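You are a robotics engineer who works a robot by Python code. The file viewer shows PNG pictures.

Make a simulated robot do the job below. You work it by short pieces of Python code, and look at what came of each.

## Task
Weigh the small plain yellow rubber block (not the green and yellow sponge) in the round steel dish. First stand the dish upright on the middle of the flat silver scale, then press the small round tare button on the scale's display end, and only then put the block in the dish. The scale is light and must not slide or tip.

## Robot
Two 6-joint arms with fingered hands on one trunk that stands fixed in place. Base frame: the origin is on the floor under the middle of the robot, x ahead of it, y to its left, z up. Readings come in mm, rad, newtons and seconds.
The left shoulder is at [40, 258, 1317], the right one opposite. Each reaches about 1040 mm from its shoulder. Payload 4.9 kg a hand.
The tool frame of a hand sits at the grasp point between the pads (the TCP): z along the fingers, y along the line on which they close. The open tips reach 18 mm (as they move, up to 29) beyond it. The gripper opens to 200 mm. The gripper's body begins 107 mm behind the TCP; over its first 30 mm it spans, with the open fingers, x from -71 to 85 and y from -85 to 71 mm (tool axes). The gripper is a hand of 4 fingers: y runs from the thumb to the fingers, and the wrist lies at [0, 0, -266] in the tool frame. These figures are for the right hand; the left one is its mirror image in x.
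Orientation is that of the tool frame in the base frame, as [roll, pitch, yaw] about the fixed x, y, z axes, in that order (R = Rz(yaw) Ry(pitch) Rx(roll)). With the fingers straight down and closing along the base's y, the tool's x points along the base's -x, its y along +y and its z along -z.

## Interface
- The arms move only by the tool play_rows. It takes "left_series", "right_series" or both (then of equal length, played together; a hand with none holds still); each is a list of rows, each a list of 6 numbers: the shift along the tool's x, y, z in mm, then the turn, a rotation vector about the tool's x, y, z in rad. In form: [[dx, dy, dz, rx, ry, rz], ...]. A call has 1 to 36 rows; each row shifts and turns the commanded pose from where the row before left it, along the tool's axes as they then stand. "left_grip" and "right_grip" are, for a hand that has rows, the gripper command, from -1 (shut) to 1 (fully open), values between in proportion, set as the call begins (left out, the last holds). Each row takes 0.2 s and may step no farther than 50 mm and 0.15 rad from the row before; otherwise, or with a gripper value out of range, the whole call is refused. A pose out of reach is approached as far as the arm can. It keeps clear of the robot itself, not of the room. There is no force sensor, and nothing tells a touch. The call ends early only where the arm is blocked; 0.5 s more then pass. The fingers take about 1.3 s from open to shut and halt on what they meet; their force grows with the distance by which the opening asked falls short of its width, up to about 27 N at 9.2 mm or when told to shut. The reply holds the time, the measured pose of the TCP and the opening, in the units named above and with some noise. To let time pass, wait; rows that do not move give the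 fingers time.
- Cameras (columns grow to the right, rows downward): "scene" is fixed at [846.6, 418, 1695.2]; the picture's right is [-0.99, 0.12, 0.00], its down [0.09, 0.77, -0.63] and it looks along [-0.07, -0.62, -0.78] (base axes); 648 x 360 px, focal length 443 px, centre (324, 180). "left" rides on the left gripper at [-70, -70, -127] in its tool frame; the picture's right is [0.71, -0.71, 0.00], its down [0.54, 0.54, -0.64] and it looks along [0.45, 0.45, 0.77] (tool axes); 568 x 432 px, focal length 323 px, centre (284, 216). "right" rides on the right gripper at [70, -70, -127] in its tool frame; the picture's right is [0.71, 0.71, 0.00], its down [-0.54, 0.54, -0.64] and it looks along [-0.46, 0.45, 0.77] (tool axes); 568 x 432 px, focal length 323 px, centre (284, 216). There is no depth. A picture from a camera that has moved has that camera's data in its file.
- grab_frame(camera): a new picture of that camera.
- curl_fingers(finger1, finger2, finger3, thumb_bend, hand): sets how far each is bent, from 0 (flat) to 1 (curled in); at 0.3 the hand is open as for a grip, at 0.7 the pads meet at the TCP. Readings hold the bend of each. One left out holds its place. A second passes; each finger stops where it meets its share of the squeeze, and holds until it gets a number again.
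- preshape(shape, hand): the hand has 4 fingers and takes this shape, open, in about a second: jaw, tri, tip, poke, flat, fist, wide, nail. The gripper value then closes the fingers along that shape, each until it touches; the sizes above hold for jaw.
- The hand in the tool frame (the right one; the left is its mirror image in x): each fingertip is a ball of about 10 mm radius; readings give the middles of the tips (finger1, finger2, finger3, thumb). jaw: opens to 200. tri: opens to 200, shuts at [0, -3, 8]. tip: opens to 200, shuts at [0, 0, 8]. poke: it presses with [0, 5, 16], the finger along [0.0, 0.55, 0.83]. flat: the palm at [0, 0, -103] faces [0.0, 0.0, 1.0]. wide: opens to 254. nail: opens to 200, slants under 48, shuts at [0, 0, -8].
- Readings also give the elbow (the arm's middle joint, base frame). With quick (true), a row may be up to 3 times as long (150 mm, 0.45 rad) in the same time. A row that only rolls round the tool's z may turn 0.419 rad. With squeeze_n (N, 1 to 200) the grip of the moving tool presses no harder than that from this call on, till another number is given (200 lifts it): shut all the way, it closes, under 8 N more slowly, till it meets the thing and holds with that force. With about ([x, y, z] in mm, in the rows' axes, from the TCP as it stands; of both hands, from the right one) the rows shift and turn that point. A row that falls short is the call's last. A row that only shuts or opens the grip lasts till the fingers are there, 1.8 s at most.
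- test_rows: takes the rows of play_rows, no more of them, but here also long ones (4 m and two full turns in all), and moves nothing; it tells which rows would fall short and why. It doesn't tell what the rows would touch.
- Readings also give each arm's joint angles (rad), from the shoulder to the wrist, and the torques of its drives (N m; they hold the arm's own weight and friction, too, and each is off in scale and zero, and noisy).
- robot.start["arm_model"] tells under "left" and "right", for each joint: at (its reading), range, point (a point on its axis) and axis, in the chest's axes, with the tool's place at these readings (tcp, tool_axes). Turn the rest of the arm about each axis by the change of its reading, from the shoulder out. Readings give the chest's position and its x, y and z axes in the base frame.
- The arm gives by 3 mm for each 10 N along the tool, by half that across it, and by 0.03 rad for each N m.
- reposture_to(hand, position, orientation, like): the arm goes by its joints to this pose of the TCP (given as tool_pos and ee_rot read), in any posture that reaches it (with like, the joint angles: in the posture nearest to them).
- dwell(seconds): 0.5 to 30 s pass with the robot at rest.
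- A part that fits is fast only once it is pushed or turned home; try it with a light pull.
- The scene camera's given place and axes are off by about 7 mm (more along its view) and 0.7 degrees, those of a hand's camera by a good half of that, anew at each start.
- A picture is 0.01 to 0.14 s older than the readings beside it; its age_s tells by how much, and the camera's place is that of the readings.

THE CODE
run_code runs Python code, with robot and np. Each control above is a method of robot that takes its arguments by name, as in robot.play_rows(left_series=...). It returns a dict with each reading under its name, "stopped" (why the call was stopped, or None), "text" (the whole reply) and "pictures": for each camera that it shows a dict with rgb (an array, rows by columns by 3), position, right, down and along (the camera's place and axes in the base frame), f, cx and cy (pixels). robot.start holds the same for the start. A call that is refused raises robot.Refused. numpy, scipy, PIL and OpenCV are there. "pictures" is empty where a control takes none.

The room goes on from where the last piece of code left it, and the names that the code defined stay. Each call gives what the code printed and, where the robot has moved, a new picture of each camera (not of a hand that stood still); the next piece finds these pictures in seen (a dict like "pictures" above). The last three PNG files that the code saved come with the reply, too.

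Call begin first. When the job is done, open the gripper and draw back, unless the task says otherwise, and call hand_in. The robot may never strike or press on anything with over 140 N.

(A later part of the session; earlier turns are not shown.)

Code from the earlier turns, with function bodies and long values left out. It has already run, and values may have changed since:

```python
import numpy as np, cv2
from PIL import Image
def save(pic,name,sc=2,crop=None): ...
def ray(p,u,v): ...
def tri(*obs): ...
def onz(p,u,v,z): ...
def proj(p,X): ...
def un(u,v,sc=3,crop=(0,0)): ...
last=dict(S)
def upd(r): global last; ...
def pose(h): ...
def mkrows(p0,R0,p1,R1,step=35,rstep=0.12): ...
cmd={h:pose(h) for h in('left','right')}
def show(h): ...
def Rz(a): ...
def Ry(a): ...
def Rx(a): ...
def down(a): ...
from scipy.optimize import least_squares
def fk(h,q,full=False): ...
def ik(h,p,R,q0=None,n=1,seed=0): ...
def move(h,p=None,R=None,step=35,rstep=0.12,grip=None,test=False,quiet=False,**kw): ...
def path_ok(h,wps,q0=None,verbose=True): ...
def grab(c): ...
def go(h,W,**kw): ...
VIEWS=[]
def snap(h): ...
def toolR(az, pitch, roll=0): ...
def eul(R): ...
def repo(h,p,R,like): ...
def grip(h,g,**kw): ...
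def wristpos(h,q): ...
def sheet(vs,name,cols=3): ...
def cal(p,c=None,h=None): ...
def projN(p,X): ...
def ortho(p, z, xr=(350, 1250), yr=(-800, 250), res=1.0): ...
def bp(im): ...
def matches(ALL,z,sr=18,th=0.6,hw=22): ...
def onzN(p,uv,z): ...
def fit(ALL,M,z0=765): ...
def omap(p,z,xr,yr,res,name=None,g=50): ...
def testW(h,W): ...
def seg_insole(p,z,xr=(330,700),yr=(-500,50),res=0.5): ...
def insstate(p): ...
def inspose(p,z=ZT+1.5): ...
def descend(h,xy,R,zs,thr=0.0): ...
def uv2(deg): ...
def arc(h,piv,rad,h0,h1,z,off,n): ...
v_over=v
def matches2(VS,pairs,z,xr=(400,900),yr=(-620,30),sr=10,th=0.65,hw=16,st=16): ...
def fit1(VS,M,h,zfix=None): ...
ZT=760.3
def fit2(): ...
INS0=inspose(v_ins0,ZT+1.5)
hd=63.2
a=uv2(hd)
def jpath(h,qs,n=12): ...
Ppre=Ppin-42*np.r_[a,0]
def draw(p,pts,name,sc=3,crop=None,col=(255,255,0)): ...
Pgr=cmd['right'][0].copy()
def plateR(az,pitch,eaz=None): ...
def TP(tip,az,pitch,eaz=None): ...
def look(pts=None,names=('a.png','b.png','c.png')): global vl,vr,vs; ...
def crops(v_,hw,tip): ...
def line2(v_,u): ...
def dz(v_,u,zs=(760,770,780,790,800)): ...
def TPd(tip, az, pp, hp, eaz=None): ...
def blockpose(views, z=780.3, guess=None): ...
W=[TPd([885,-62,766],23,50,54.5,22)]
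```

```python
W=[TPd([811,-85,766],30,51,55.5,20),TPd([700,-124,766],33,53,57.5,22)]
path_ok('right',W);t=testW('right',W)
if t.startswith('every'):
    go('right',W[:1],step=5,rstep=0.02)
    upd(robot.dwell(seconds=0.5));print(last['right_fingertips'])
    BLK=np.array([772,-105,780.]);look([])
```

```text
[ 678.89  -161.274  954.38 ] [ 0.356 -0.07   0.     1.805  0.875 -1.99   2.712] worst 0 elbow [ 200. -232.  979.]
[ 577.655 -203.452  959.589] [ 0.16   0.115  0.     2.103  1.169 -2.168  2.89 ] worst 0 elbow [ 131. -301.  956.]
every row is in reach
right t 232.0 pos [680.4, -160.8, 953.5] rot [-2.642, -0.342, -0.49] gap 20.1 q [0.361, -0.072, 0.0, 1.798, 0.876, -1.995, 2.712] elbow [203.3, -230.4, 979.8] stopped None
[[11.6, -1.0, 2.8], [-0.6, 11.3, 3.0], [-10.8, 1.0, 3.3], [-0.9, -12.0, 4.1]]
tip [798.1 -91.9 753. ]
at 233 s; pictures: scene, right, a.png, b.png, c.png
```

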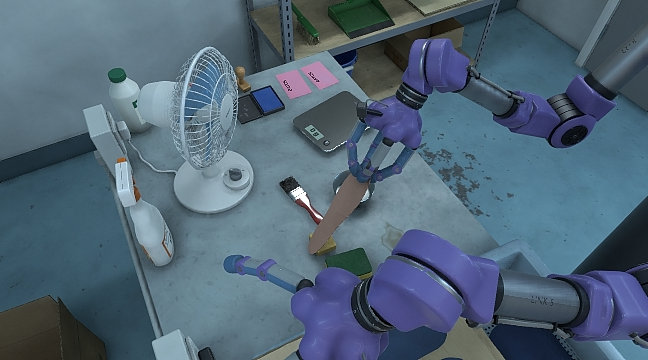

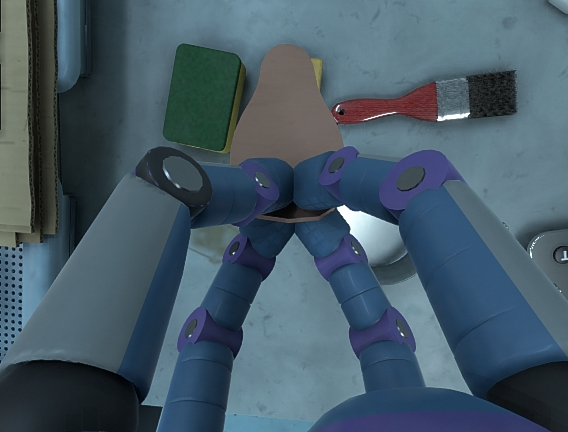

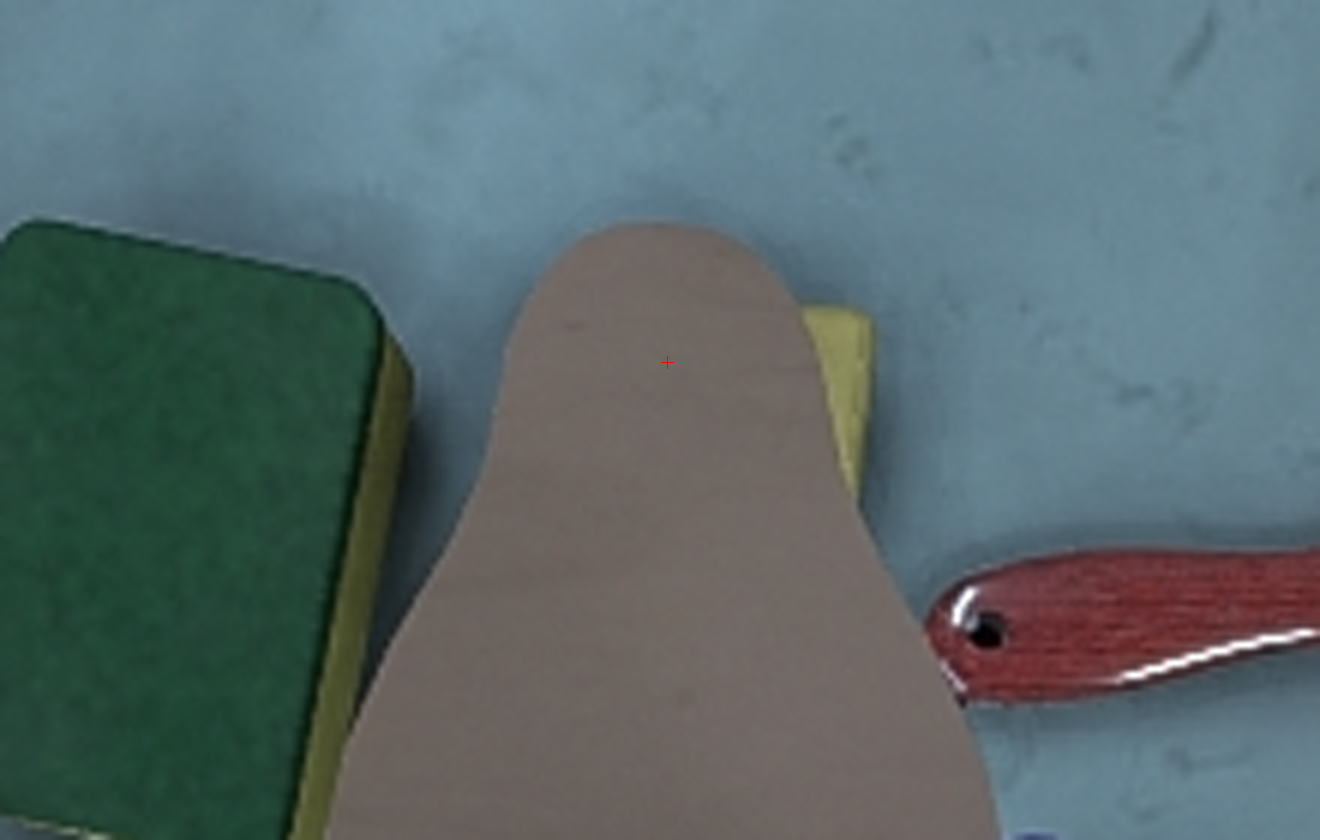

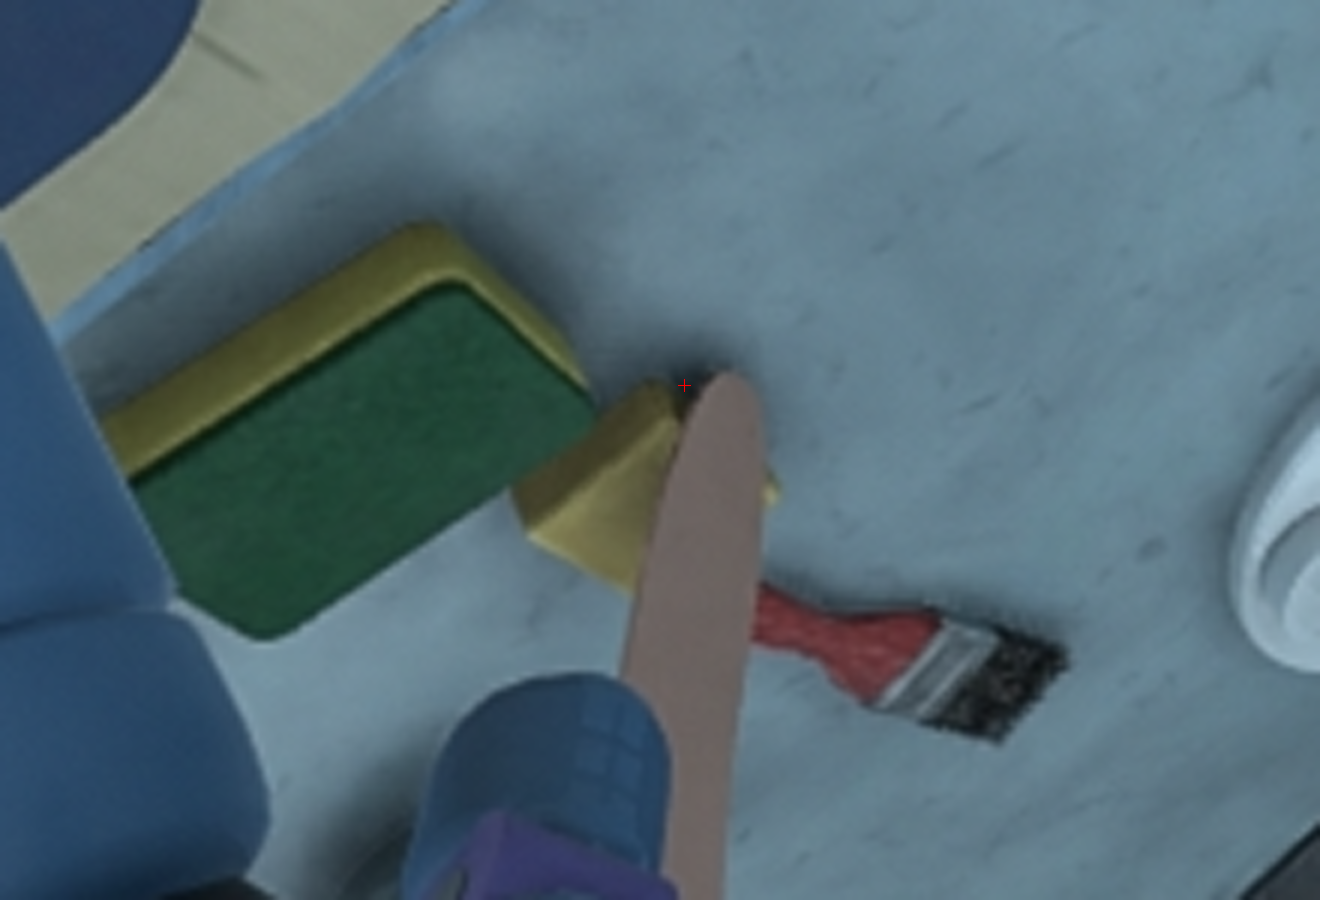

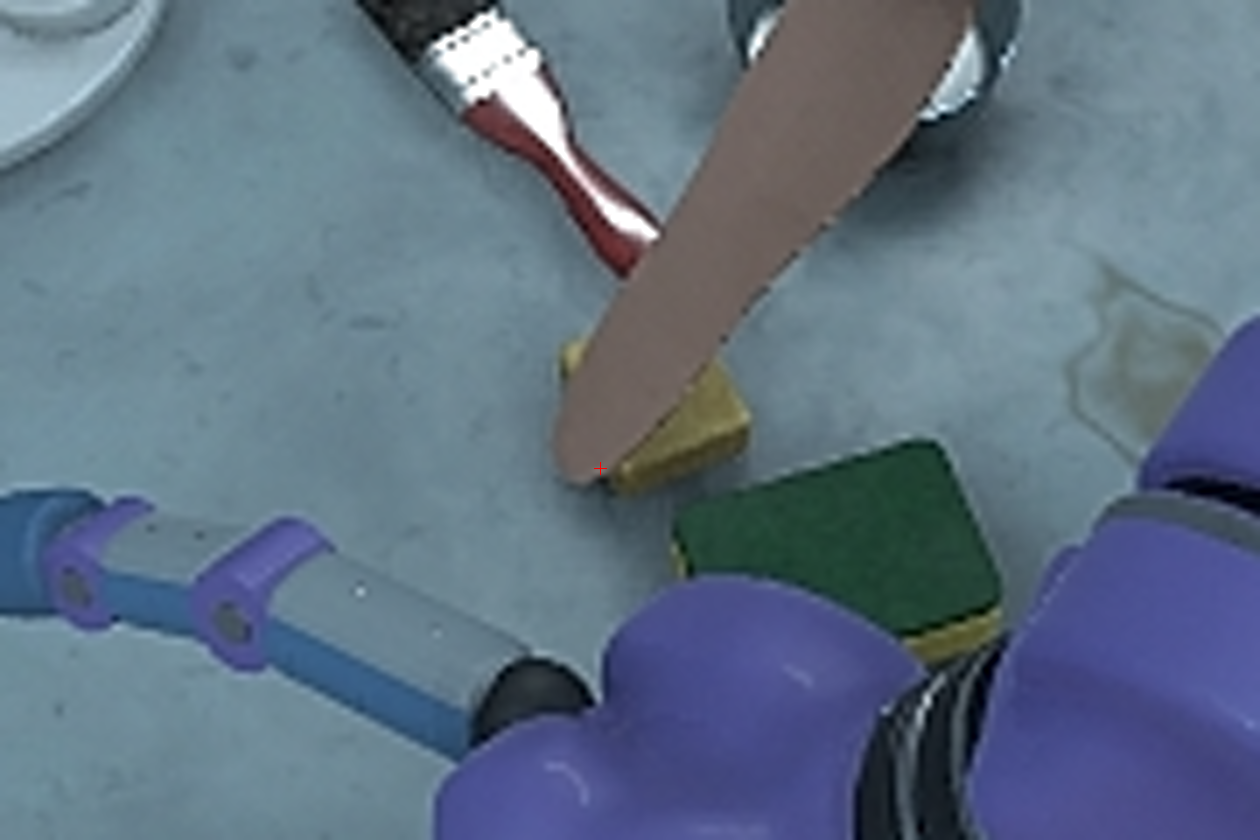

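```python
go('right',W[1:],step=5,rstep=0.02)
go('right',[TPd([706,-121,770],33,53,53,22),TPd([715,-118,830],35,40,40,30)],step=6,rstep=0.04)
upd(robot.dwell(seconds=0.5));print(last['right_fingertips'])
BLK=np.array([661,-144,780.]);look([]);blockpose([vs],guess=[661,-144,20])
```

```text
right t 237.4 pos [579.3, -204.6, 958.0] rot [-2.672, -0.32, -0.446] gap 19.7 q [0.164, 0.108, 0.0, 2.098, 1.161, -2.173, 2.882] elbow [136.3, -298.9, 958.0] stopped None
right t 240.2 pos [564.0, -224.3, 984.6] rot [-2.424, -0.535, -0.427] gap 20.4 q [-0.07, 0.548, 0.0, 2.222, 1.239, -1.429, 2.581] elbow [51.7, -452.3, 997.9] stopped None
[[10.9, 0.7, 3.7], [-0.6, 11.3, 3.0], [-9.4, 1.5, 3.3], [-0.9, -12.0, 4.1]]
tip [ 715.1 -118.2  827.7]
block [ 665.3 -147.7   17.4] 0.0816
at 241 s; pictures: scene, right, a.png, b.png, c.png
```

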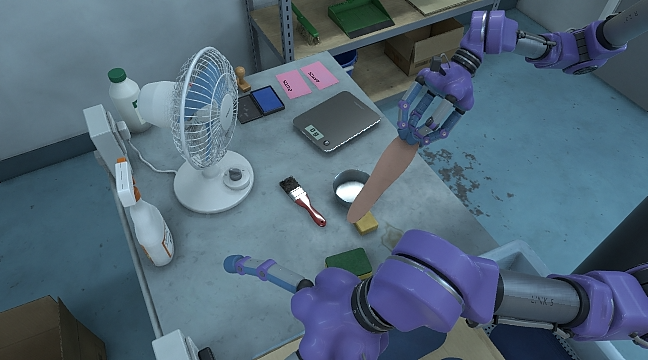

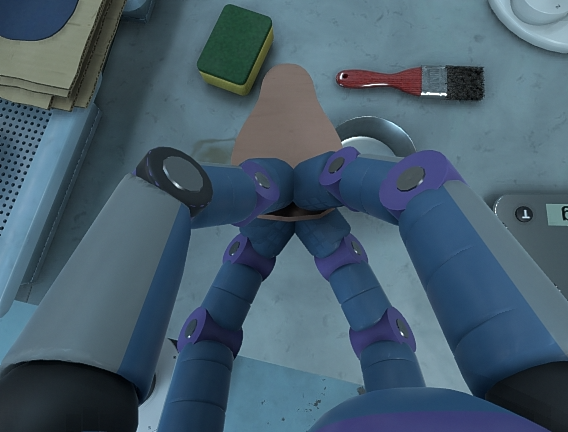

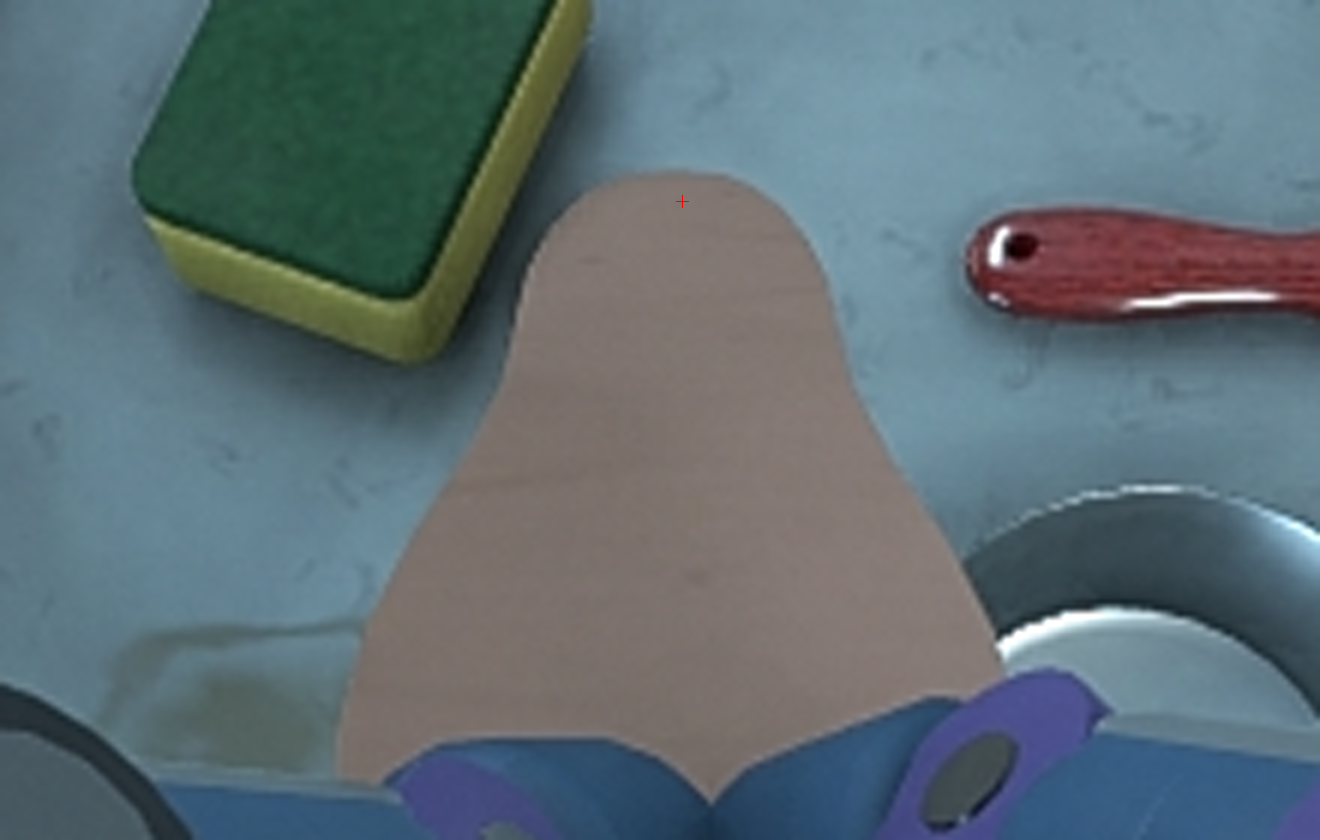

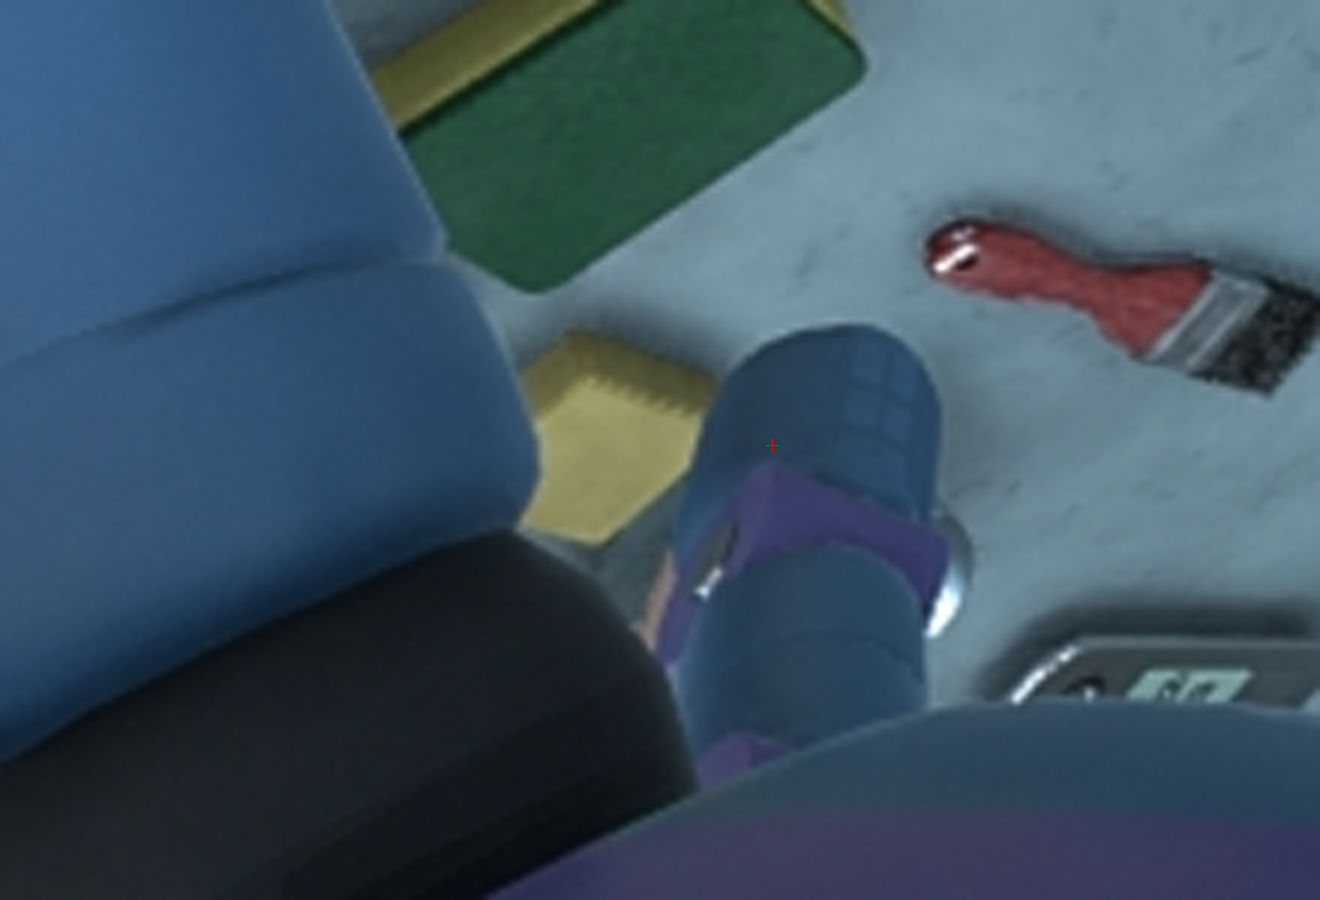

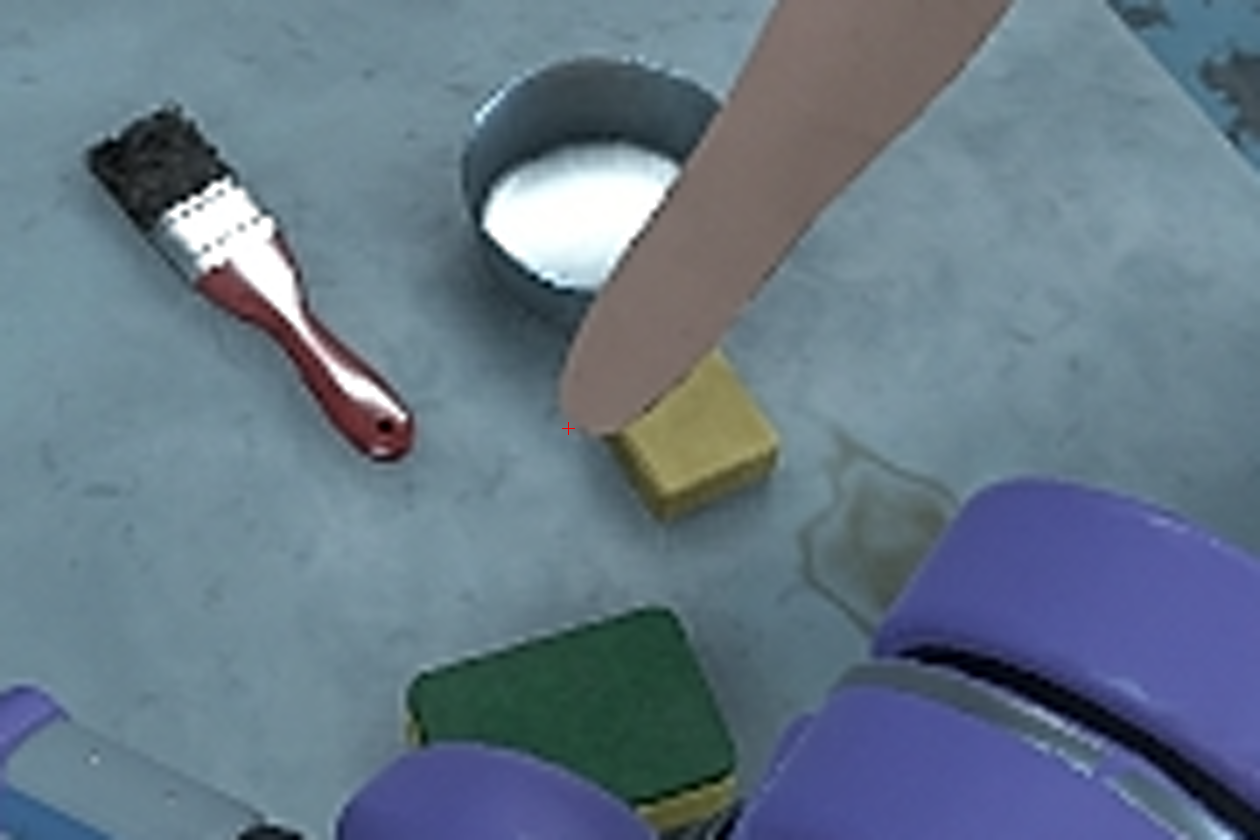

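```python
go('left',[([700,330,1150],Ry(-38)@down(-260)),([620,400,1170],Ry(-42)@down(-270))])
W=[([550,-270,950],plateR(40,25)),([530,-310,900],plateR(45,12)),([470,-330,850],plateR(55,9)),(Pgr+np.r_[12*a,48],toolR(hd-3,8,-135)),(Pgr+[0,0,25],toolR(hd,8,-135))]
go('right',W,step=15,rstep=0.06)
go('right',[(Pgr+[0,0,8],toolR(hd,7,-135)),(Pgr+[0,0,-0.5],toolR(hd,6,-135))],step=4,rstep=0.03)
print(last['right_fingertips'])
v=snap('right');save(v,'a.png',2)
```

```text
left t 244.2 pos [620.3, 399.2, 1171.2] rot [-2.411, 0.004, -1.571] gap 253.6 q [0.44, 0.843, 0.0, 2.136, 1.492, -2.056, -2.037] elbow [174.8, 535.9, 1106.7] stopped None
right t 250.9 pos [428.5, -351.4, 788.2] rot [-1.763, -0.776, -0.329] gap 20.1 q [-0.318, 0.709, 0.0, 1.318, 2.801, -1.499, 0.735] elbow [-18.5, -501.0, 1035.7] stopped None
right t 253.1 pos [426.4, -351.0, 764.0] rot [-1.714, -0.783, -0.363] gap 20.1 q [-0.248, 0.639, 0.0, 1.185, 2.81, -1.609, 0.723] elbow [-5.3, -480.7, 1020.2] stopped None
[[10.9, 0.7, 3.7], [-0.6, 11.3, 3.0], [-11.4, 1.3, 3.5], [-0.9, -12.0, 4.1]]
at 253 s; pictures: scene, right, left, a.png
```

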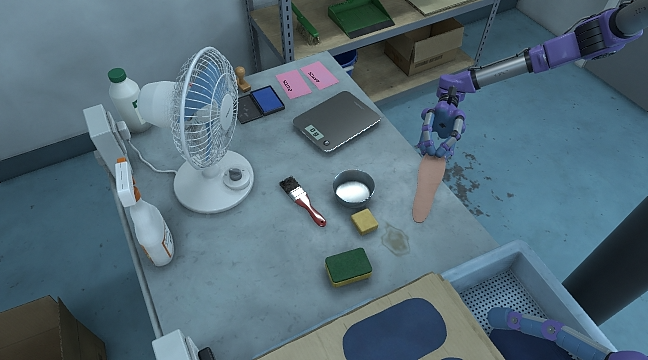

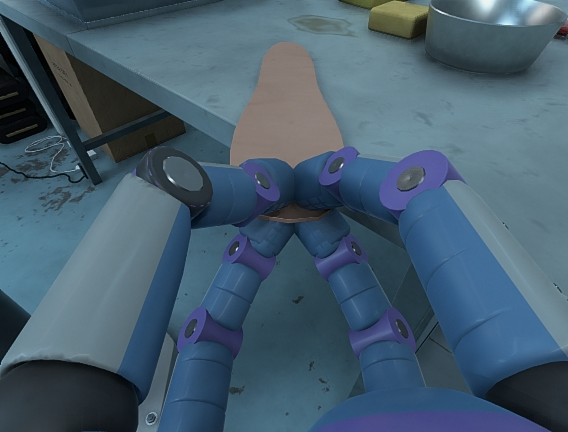

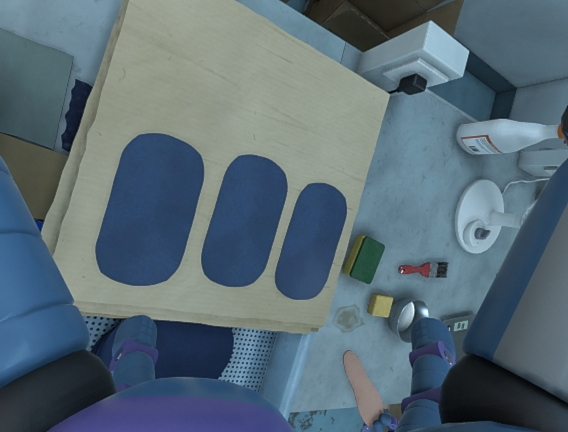

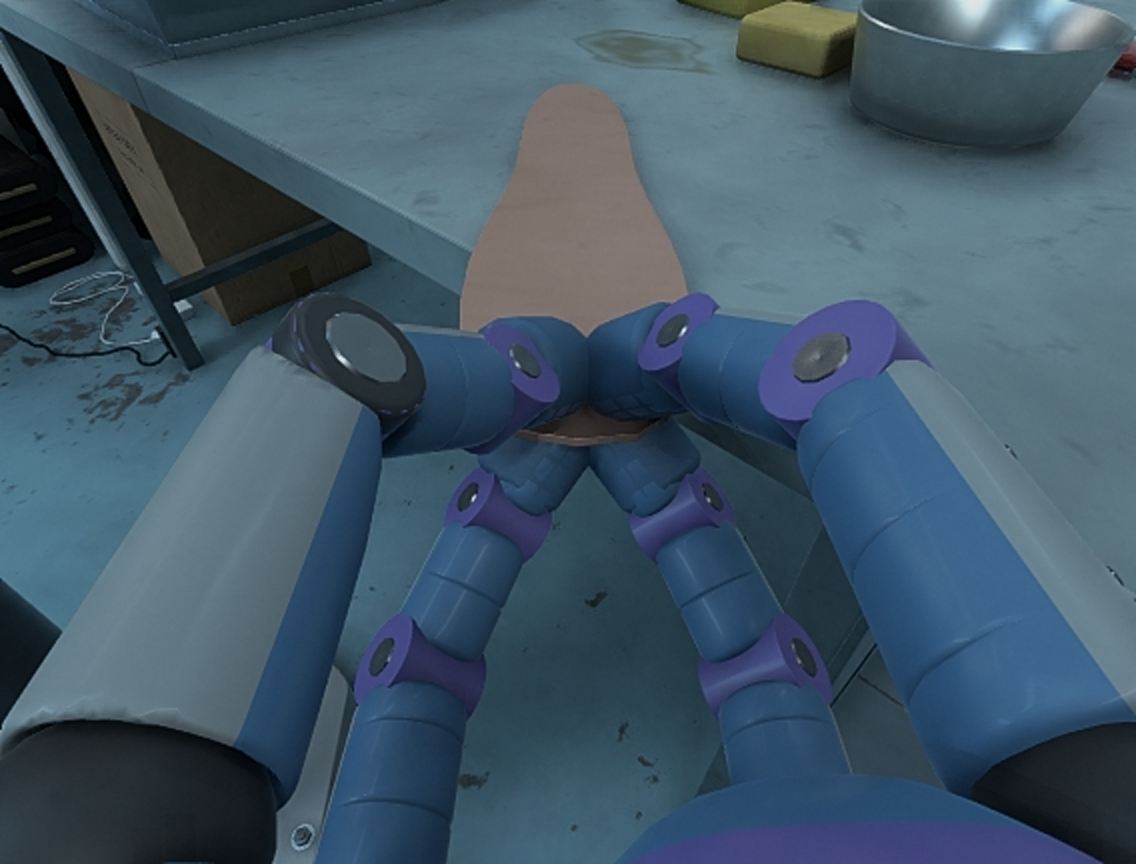

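```python
move('right',cmd['right'][0]+[0,0,-1],quiet=True)
grip('right',-0.72);grip('right',-0.55)
W=[(Ppre+[0,0,6],toolR(hd,13,-135))]
go('right',W,step=8,rstep=0.04)
v=snap('right');save(v,'b.png',2)
W=[([406,-395,800],toolR(66,18,-135)),([425,-385,825],toolR(66,22,-135)),([465,-310,845],toolR(55,35,-135)),([475,-280,865],toolR(40,60,-135)),([490,-270,870],Ry(-10)@down(-77))]
go('right',W,step=20,rstep=0.1)
upd(robot.preshape(shape='wide',hand='right'))
v=snap('right');c,a=inspose(v)
```

```text
right gap 27.0 tips [[15.6, -1.0, 3.7], [-0.1, 14.3, 2.6], [-14.9, 0.9, 3.5], [0.0, -16.2, 4.0]] bend [0.7, 0.7, 0.7, 0.65]
right gap 44.1 tips [[31.1, 0.3, 7.6], [0.2, 32.0, 8.1], [-32.3, -0.2, 8.6], [-0.5, -31.6, 8.2]] bend [0.61, 0.61, 0.61, 0.61]
right t 257.2 pos [407.8, -389.2, 768.3] rot [-1.896, -0.758, -0.236] gap 44.3 q [-0.353, 0.775, 0.0, 1.285, 2.793, -1.489, 0.71] elbow [-21.5, -516.5, 1053.7] stopped None
right t 266.6 pos [491.9, -271.4, 868.7] rot [2.97, 0.037, 1.804] gap 44.3 q [0.051, 0.068, 0.0, 2.082, 1.105, -2.56, 0.833] elbow [93.2, -284.6, 947.3] stopped None
insole [ 469.8 -255.6] heading 62.4 s -110.5 133.5
at 268 s; pictures: scene, right, b.png
```

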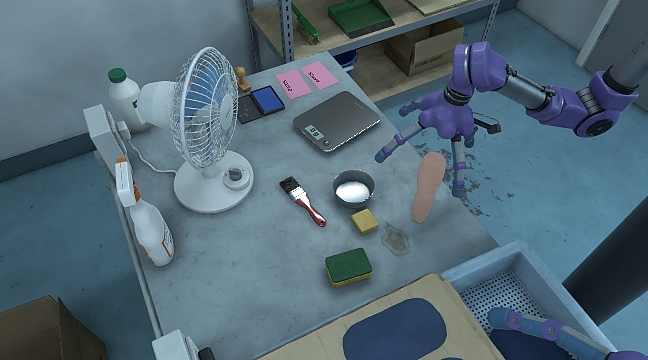

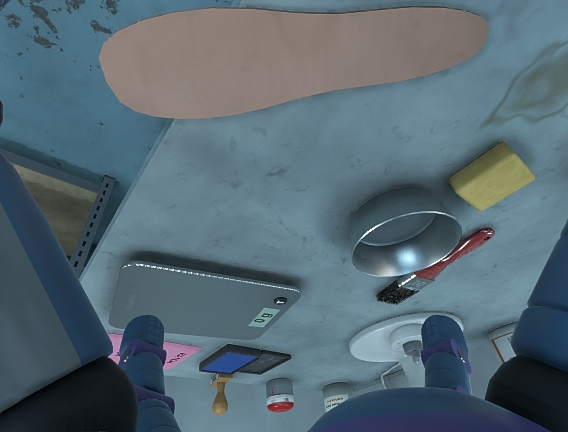

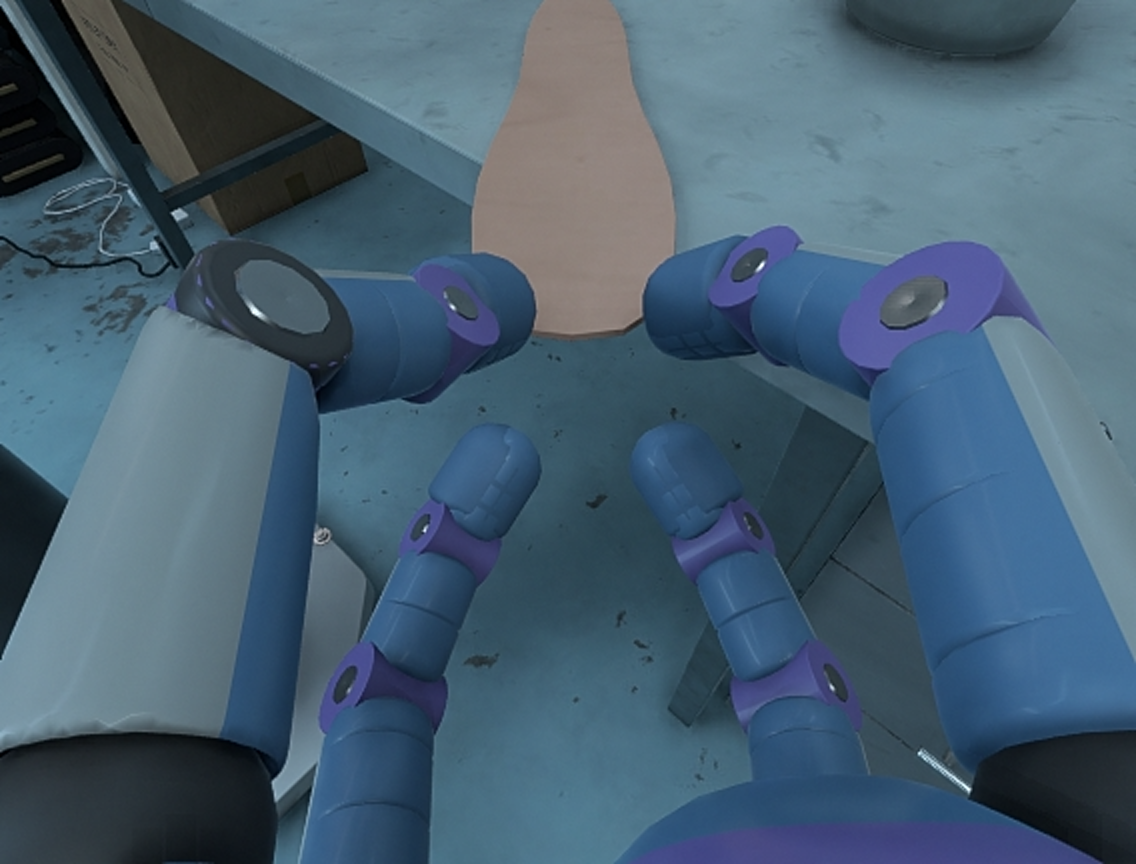

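```python
c,a=inspose(v,ZT+1.5);hd=np.degrees(np.arctan2(a[1],a[0]))
upd(robot.preshape(shape='jaw',hand='right'));grip('right',-0.18)
Pp=c+33*a;Rg=down(hd-135)
move('right',[*Pp,805],Rg,step=20)
z=descend('right',Pp,Rg,(790,785,782,780,778,776),0.8)
v=snap('right');save(v,'b.png',2)
piv=c+22*a
arc('right',piv,11,hd,116.5,z,-135,22)
v=snap('right');save(v,'a.png',2)
```

```text
insole [ 471.5 -256.2] heading 62.3 s -112.7 136.2
right gap 81.9 tips [[48.5, 0.1, 8.0], [0.5, 49.2, 8.1], [-50.1, 0.2, 8.2], [-0.3, -50.7, 8.2]] bend [0.54, 0.54, 0.54, 0.53]
right t 272.5 pos [487.8, -226.8, 802.7] rot [-3.141, 0.002, 1.878] gap 82.4 q [0.093, -0.108, 0.0, 1.862, 0.904, -2.55, 0.681] elbow [106.2, -219.0, 951.2] stopped None
790 [489.0, -227.7, 787.8] [22.07, -2.77, 0.29, 8.88, -0.02, 0.02, 0.11]
785 [488.1, -228.2, 783.3] [22.0, -2.48, -0.06, 9.39, 0.18, 0.05, 0.16]
782 [488.3, -228.9, 780.5] [22.72, -2.76, -0.2, 9.25, 0.1, 0.0, 0.19]
780 [489.0, -228.6, 779.9] [21.67, -2.34, -0.05, 8.83, 0.07, -0.05, 0.08]
778 [489.2, -228.6, 779.5] [19.32, -2.4, 0.44, 7.5, 0.0, 0.3, 0.12]
right t 280.9 pos [481.5, -228.2, 779.3] rot [3.137, 0.001, 2.818] gap 83.3 q [0.054, -0.099, 0.0, 1.845, 0.831, -2.433, -0.342] elbow [90.4, -220.0, 947.7] stopped None
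[16.16, -1.01, -0.49, 6.96, -0.17, -0.58, 0.08] []
at 281 s; pictures: scene, right, b.png, a.png
```

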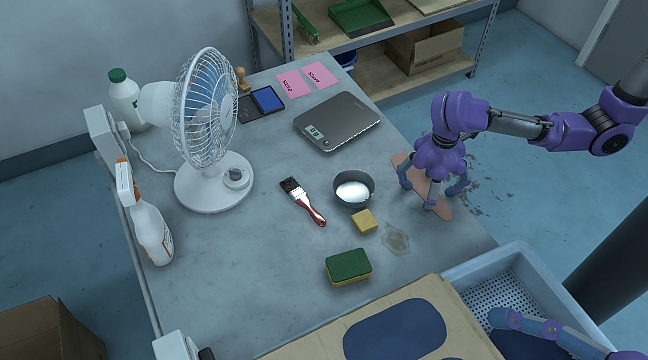

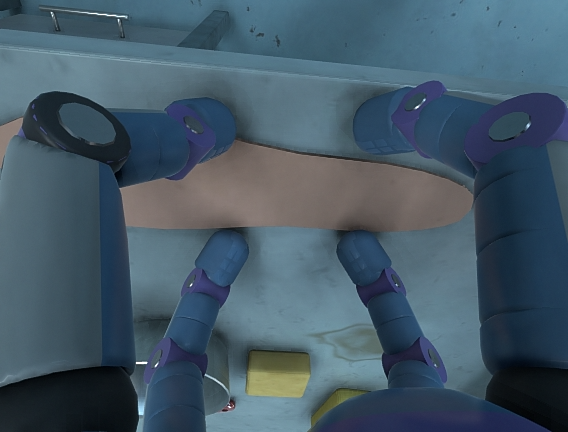

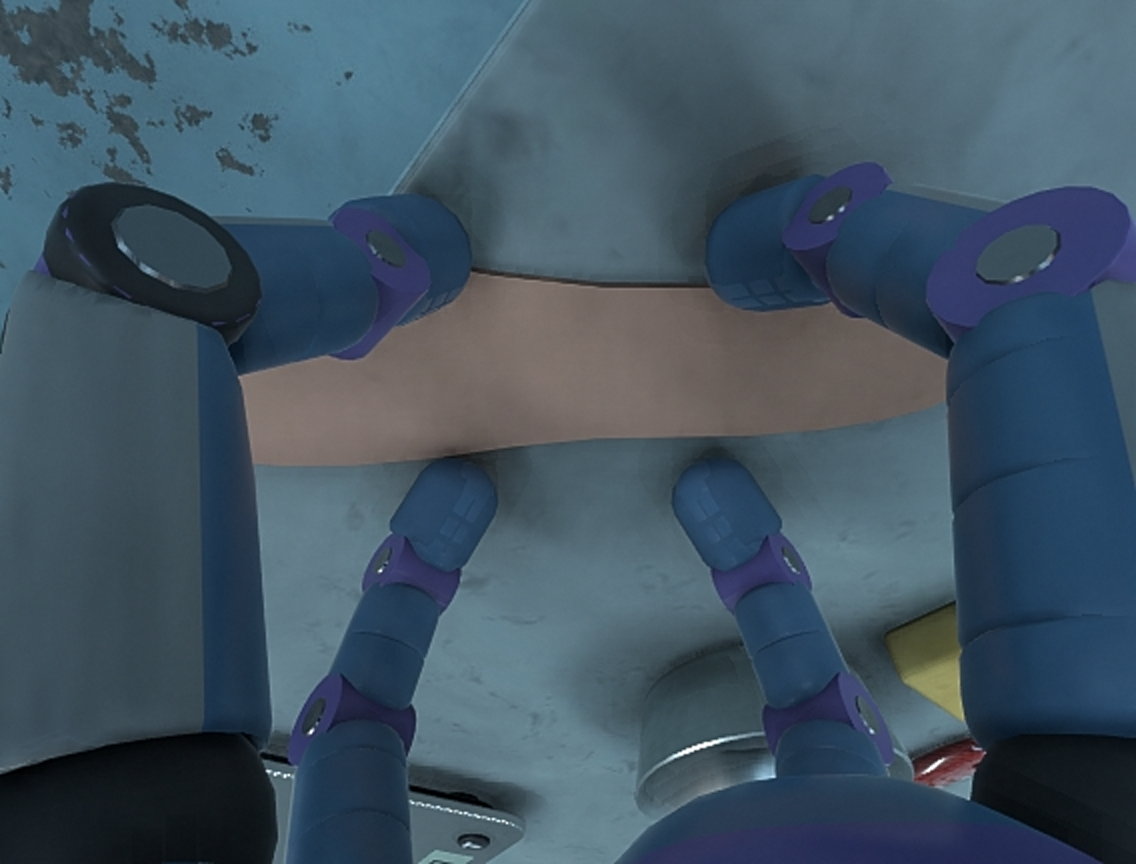

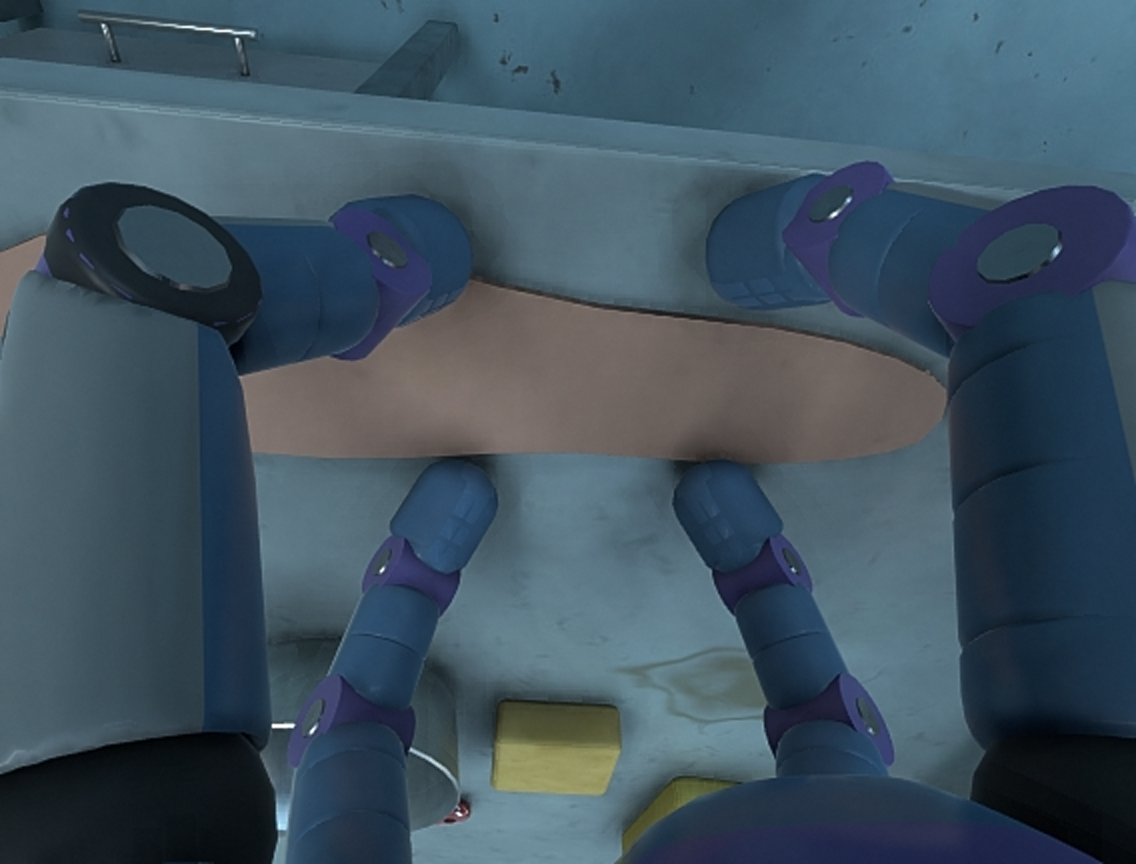

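```python
p,R=cmd['right'];move('right',[p[0],p[1],805],step=6,quiet=True)
go('right',[([520,-270,900],Ry(-18)@down(20))])
upd(robot.preshape(shape='wide',hand='right'))
go('right',[([550,-290,930],Ry(-25)@down(120))],rstep=0.145)
upd(robot.dwell(seconds=0.5));T1=snap('right');c,a=inspose(T1,ZT+1.5);print('was',INS0)
go('right',[([640,-290,900],Ry(-25)@down(120))]);upd(robot.dwell(seconds=0.5));T2=snap('right')
go('right',[([660,-480,930],Ry(-22)@down(110))]);upd(robot.dwell(seconds=0.5));T3=snap('right')
sheet([T1,T2,T3],'a.png')
# dish rim: fit a circle in 3D to edge points in several views
def edge_fit(views,c0,z0,r0,win=3.0,it=3):
    x=np.array([c0[0],c0[1],z0,r0],float)
    for k in range(it):
        obs=[]
        for v_ in views:
            cv=cal(v_);g=cv2.cvtColor(np.asarray(v_['rgb']).astype(np.uint8),cv2.COLOR_RGB2GRAY).astype(np.float32)
            for th in np.radians(np.arange(0,360,4)):
                rs=x[3]+np.arange(-win,win+.01,0.25);uv=projN(cv,np.c_[x[0]+rs*np.cos(th),x[1]+rs*np.sin(th),np.full(len(rs),x[2])]).astype(np.float32)
                if uv.min()<2 or uv[:,0].max()>g.shape[1]-3 or uv[:,1].max()>g.shape[0]-3: continue
                pr=cv2.remap(g,uv[None,:,0],uv[None,:,1],cv2.INTER_CUBIC)[0];d=pr[4:-4]-(pr[:-8]+pr[8:])/2;j=np.argmax(d)
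                if d[j]>12: obs.append((cv,uv[j+4]))
        def f(y): return [np.hypot(*(onzN(cv,u[None].astype(float),y[2])[0,:2]-y[:2]))-y[3] for cv,u in obs]
        s=least_squares(f,x,loss='cauchy',f_scale=0.7);x=s.x
    print(x.round(1),len(obs),np.median(np.abs(s.fun)).round(2));return x
DR=edge_fit([T1,T2,T3,VIEWS[4],VIEWS[5],VIEWS[6],VIEWS[7],v_over],(681,-246),803,53,win=5)
```

```text
right t 284.2 pos [522.8, -269.5, 899.6] rot [-3.024, 0.293, -2.769] gap 82.7 q [0.068, 0.052, 0.0, 2.126, 0.958, -2.398, -0.988] elbow [101.0, -277.8, 949.0] stopped None
right t 288.4 pos [552.7, -291.1, 930.7] rot [-2.757, -0.218, -1.081] gap 253.5 q [0.091, 0.176, 0.0, 2.143, 0.97, -2.241, -2.773] elbow [106.0, -323.3, 953.7] stopped None
insole [ 494.7 -262.9] heading 111.3 s -112.3 136.7
was (array([ 491.119, -266.003]), array([-0.382,  0.924]))
right t 290.0 pos [641.8, -290.5, 901.2] rot [-2.763, -0.213, -1.085] gap 253.5 q [0.272, 0.108, 0.0, 1.831, 0.799, -2.053, -2.95] elbow [170.0, -300.2, 969.3] stopped None
right t 292.1 pos [661.7, -481.6, 927.6] rot [-2.775, -0.128, -1.241] gap 253.5 q [0.384, 0.599, 0.0, 1.595, 1.23, -1.936, -2.852] elbow [184.8, -470.1, 1041.6] stopped None
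[ 679.3 -243.2  800.3   53.2] 547 0.8
at 293 s; pictures: scene, right, a.png
```

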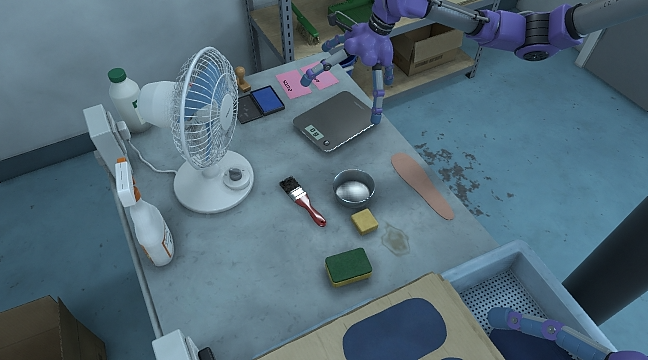

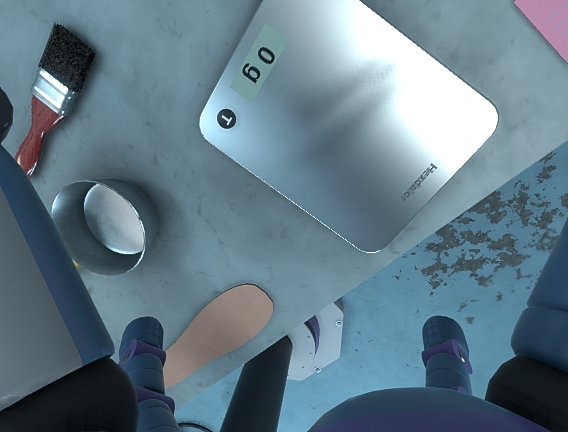

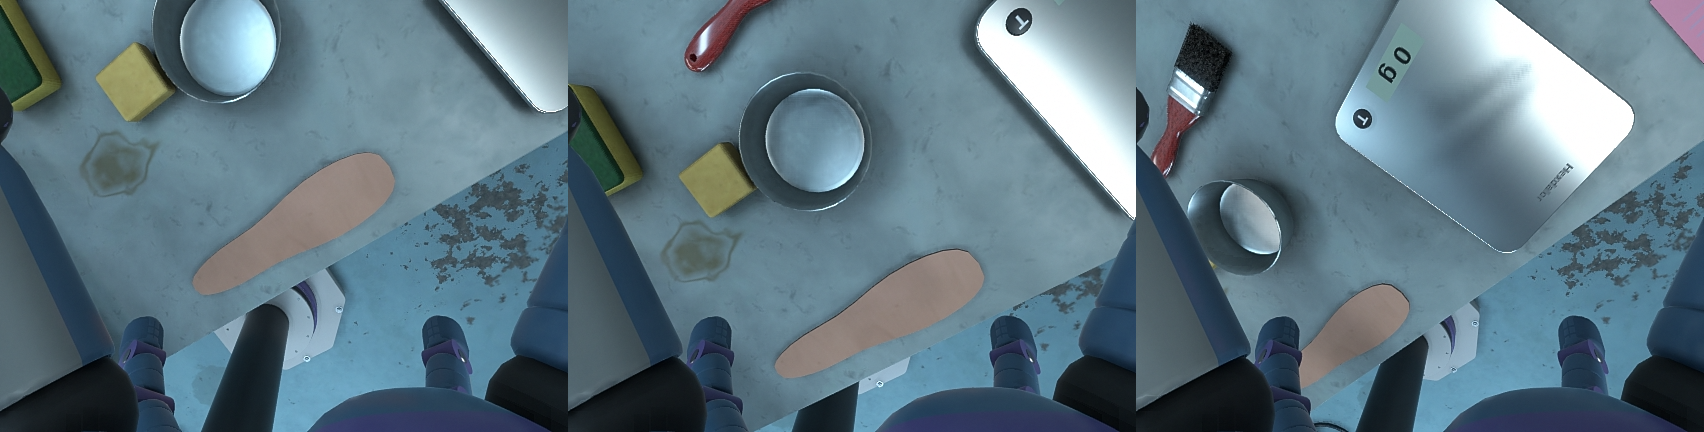

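```python
def zsweep(views,c,hw,zs):
    out=[]
    for z in zs:
        G=[cv2.cvtColor(ortho(cal(v_),z,(c[0]-hw,c[0]+hw),(c[1]-hw,c[1]+hw),0.5)[0],cv2.COLOR_RGB2GRAY).astype(np.float32) for v_ in views]
        G=[cv2.GaussianBlur(g,(0,0),2)-cv2.GaussianBlur(g,(0,0),10) for g in G];G=[(g-g.mean())/g.std() for g in G]
        out.append(np.mean([(G[i]*G[j]).mean() for i in range(len(G)) for j in range(i)]))
    print(np.c_[zs,out].T.round(2));return zs[int(np.argmax(out))]
VV=[T3,VIEWS[0],VIEWS[1],VIEWS[4],VIEWS[7],VIEWS[8],v_over]
zd=zsweep(VV,(756,-465),22,np.arange(774,792,1.));zb=zsweep(VV,(727,-417),12,np.arange(774,792,1.));print(zd,zb)
omap(T3,zd,(530,840),(-660,-360),0.25,'a.png')
Image.fromarray(np.hstack([omap(v_,zb,(705,750),(-440,-395),0.15,g=10) for v_ in [T3,T2,VIEWS[1],VIEWS[4],v_over]])).save('b.png')
omap(T2,ZT+20,(600,750),(-310,-90),0.2,'c.png');
```

```text
[[774.   775.   776.   777.   778.   779.   780.   781.   782.   783.   784.   785.   786.   787.   788.   789.   790.   791.  ]
 [  0.09   0.17   0.33   0.51   0.56   0.43   0.25   0.16   0.14   0.12   0.07   0.01  -0.     0.01   0.03   0.06   0.1    0.1 ]]
[[774.   775.   776.   777.   778.   779.   780.   781.   782.   783.   784.   785.   786.   787.   788.   789.   790.   791.  ]
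 [  0.07   0.09   0.13   0.2    0.3    0.41   0.48   0.44   0.28   0.11   0.01   0.     0.05   0.09   0.1    0.09   0.08   0.1 ]]
778.0 780.0
at 293 s; pictures: a.png, b.png, c.png
```

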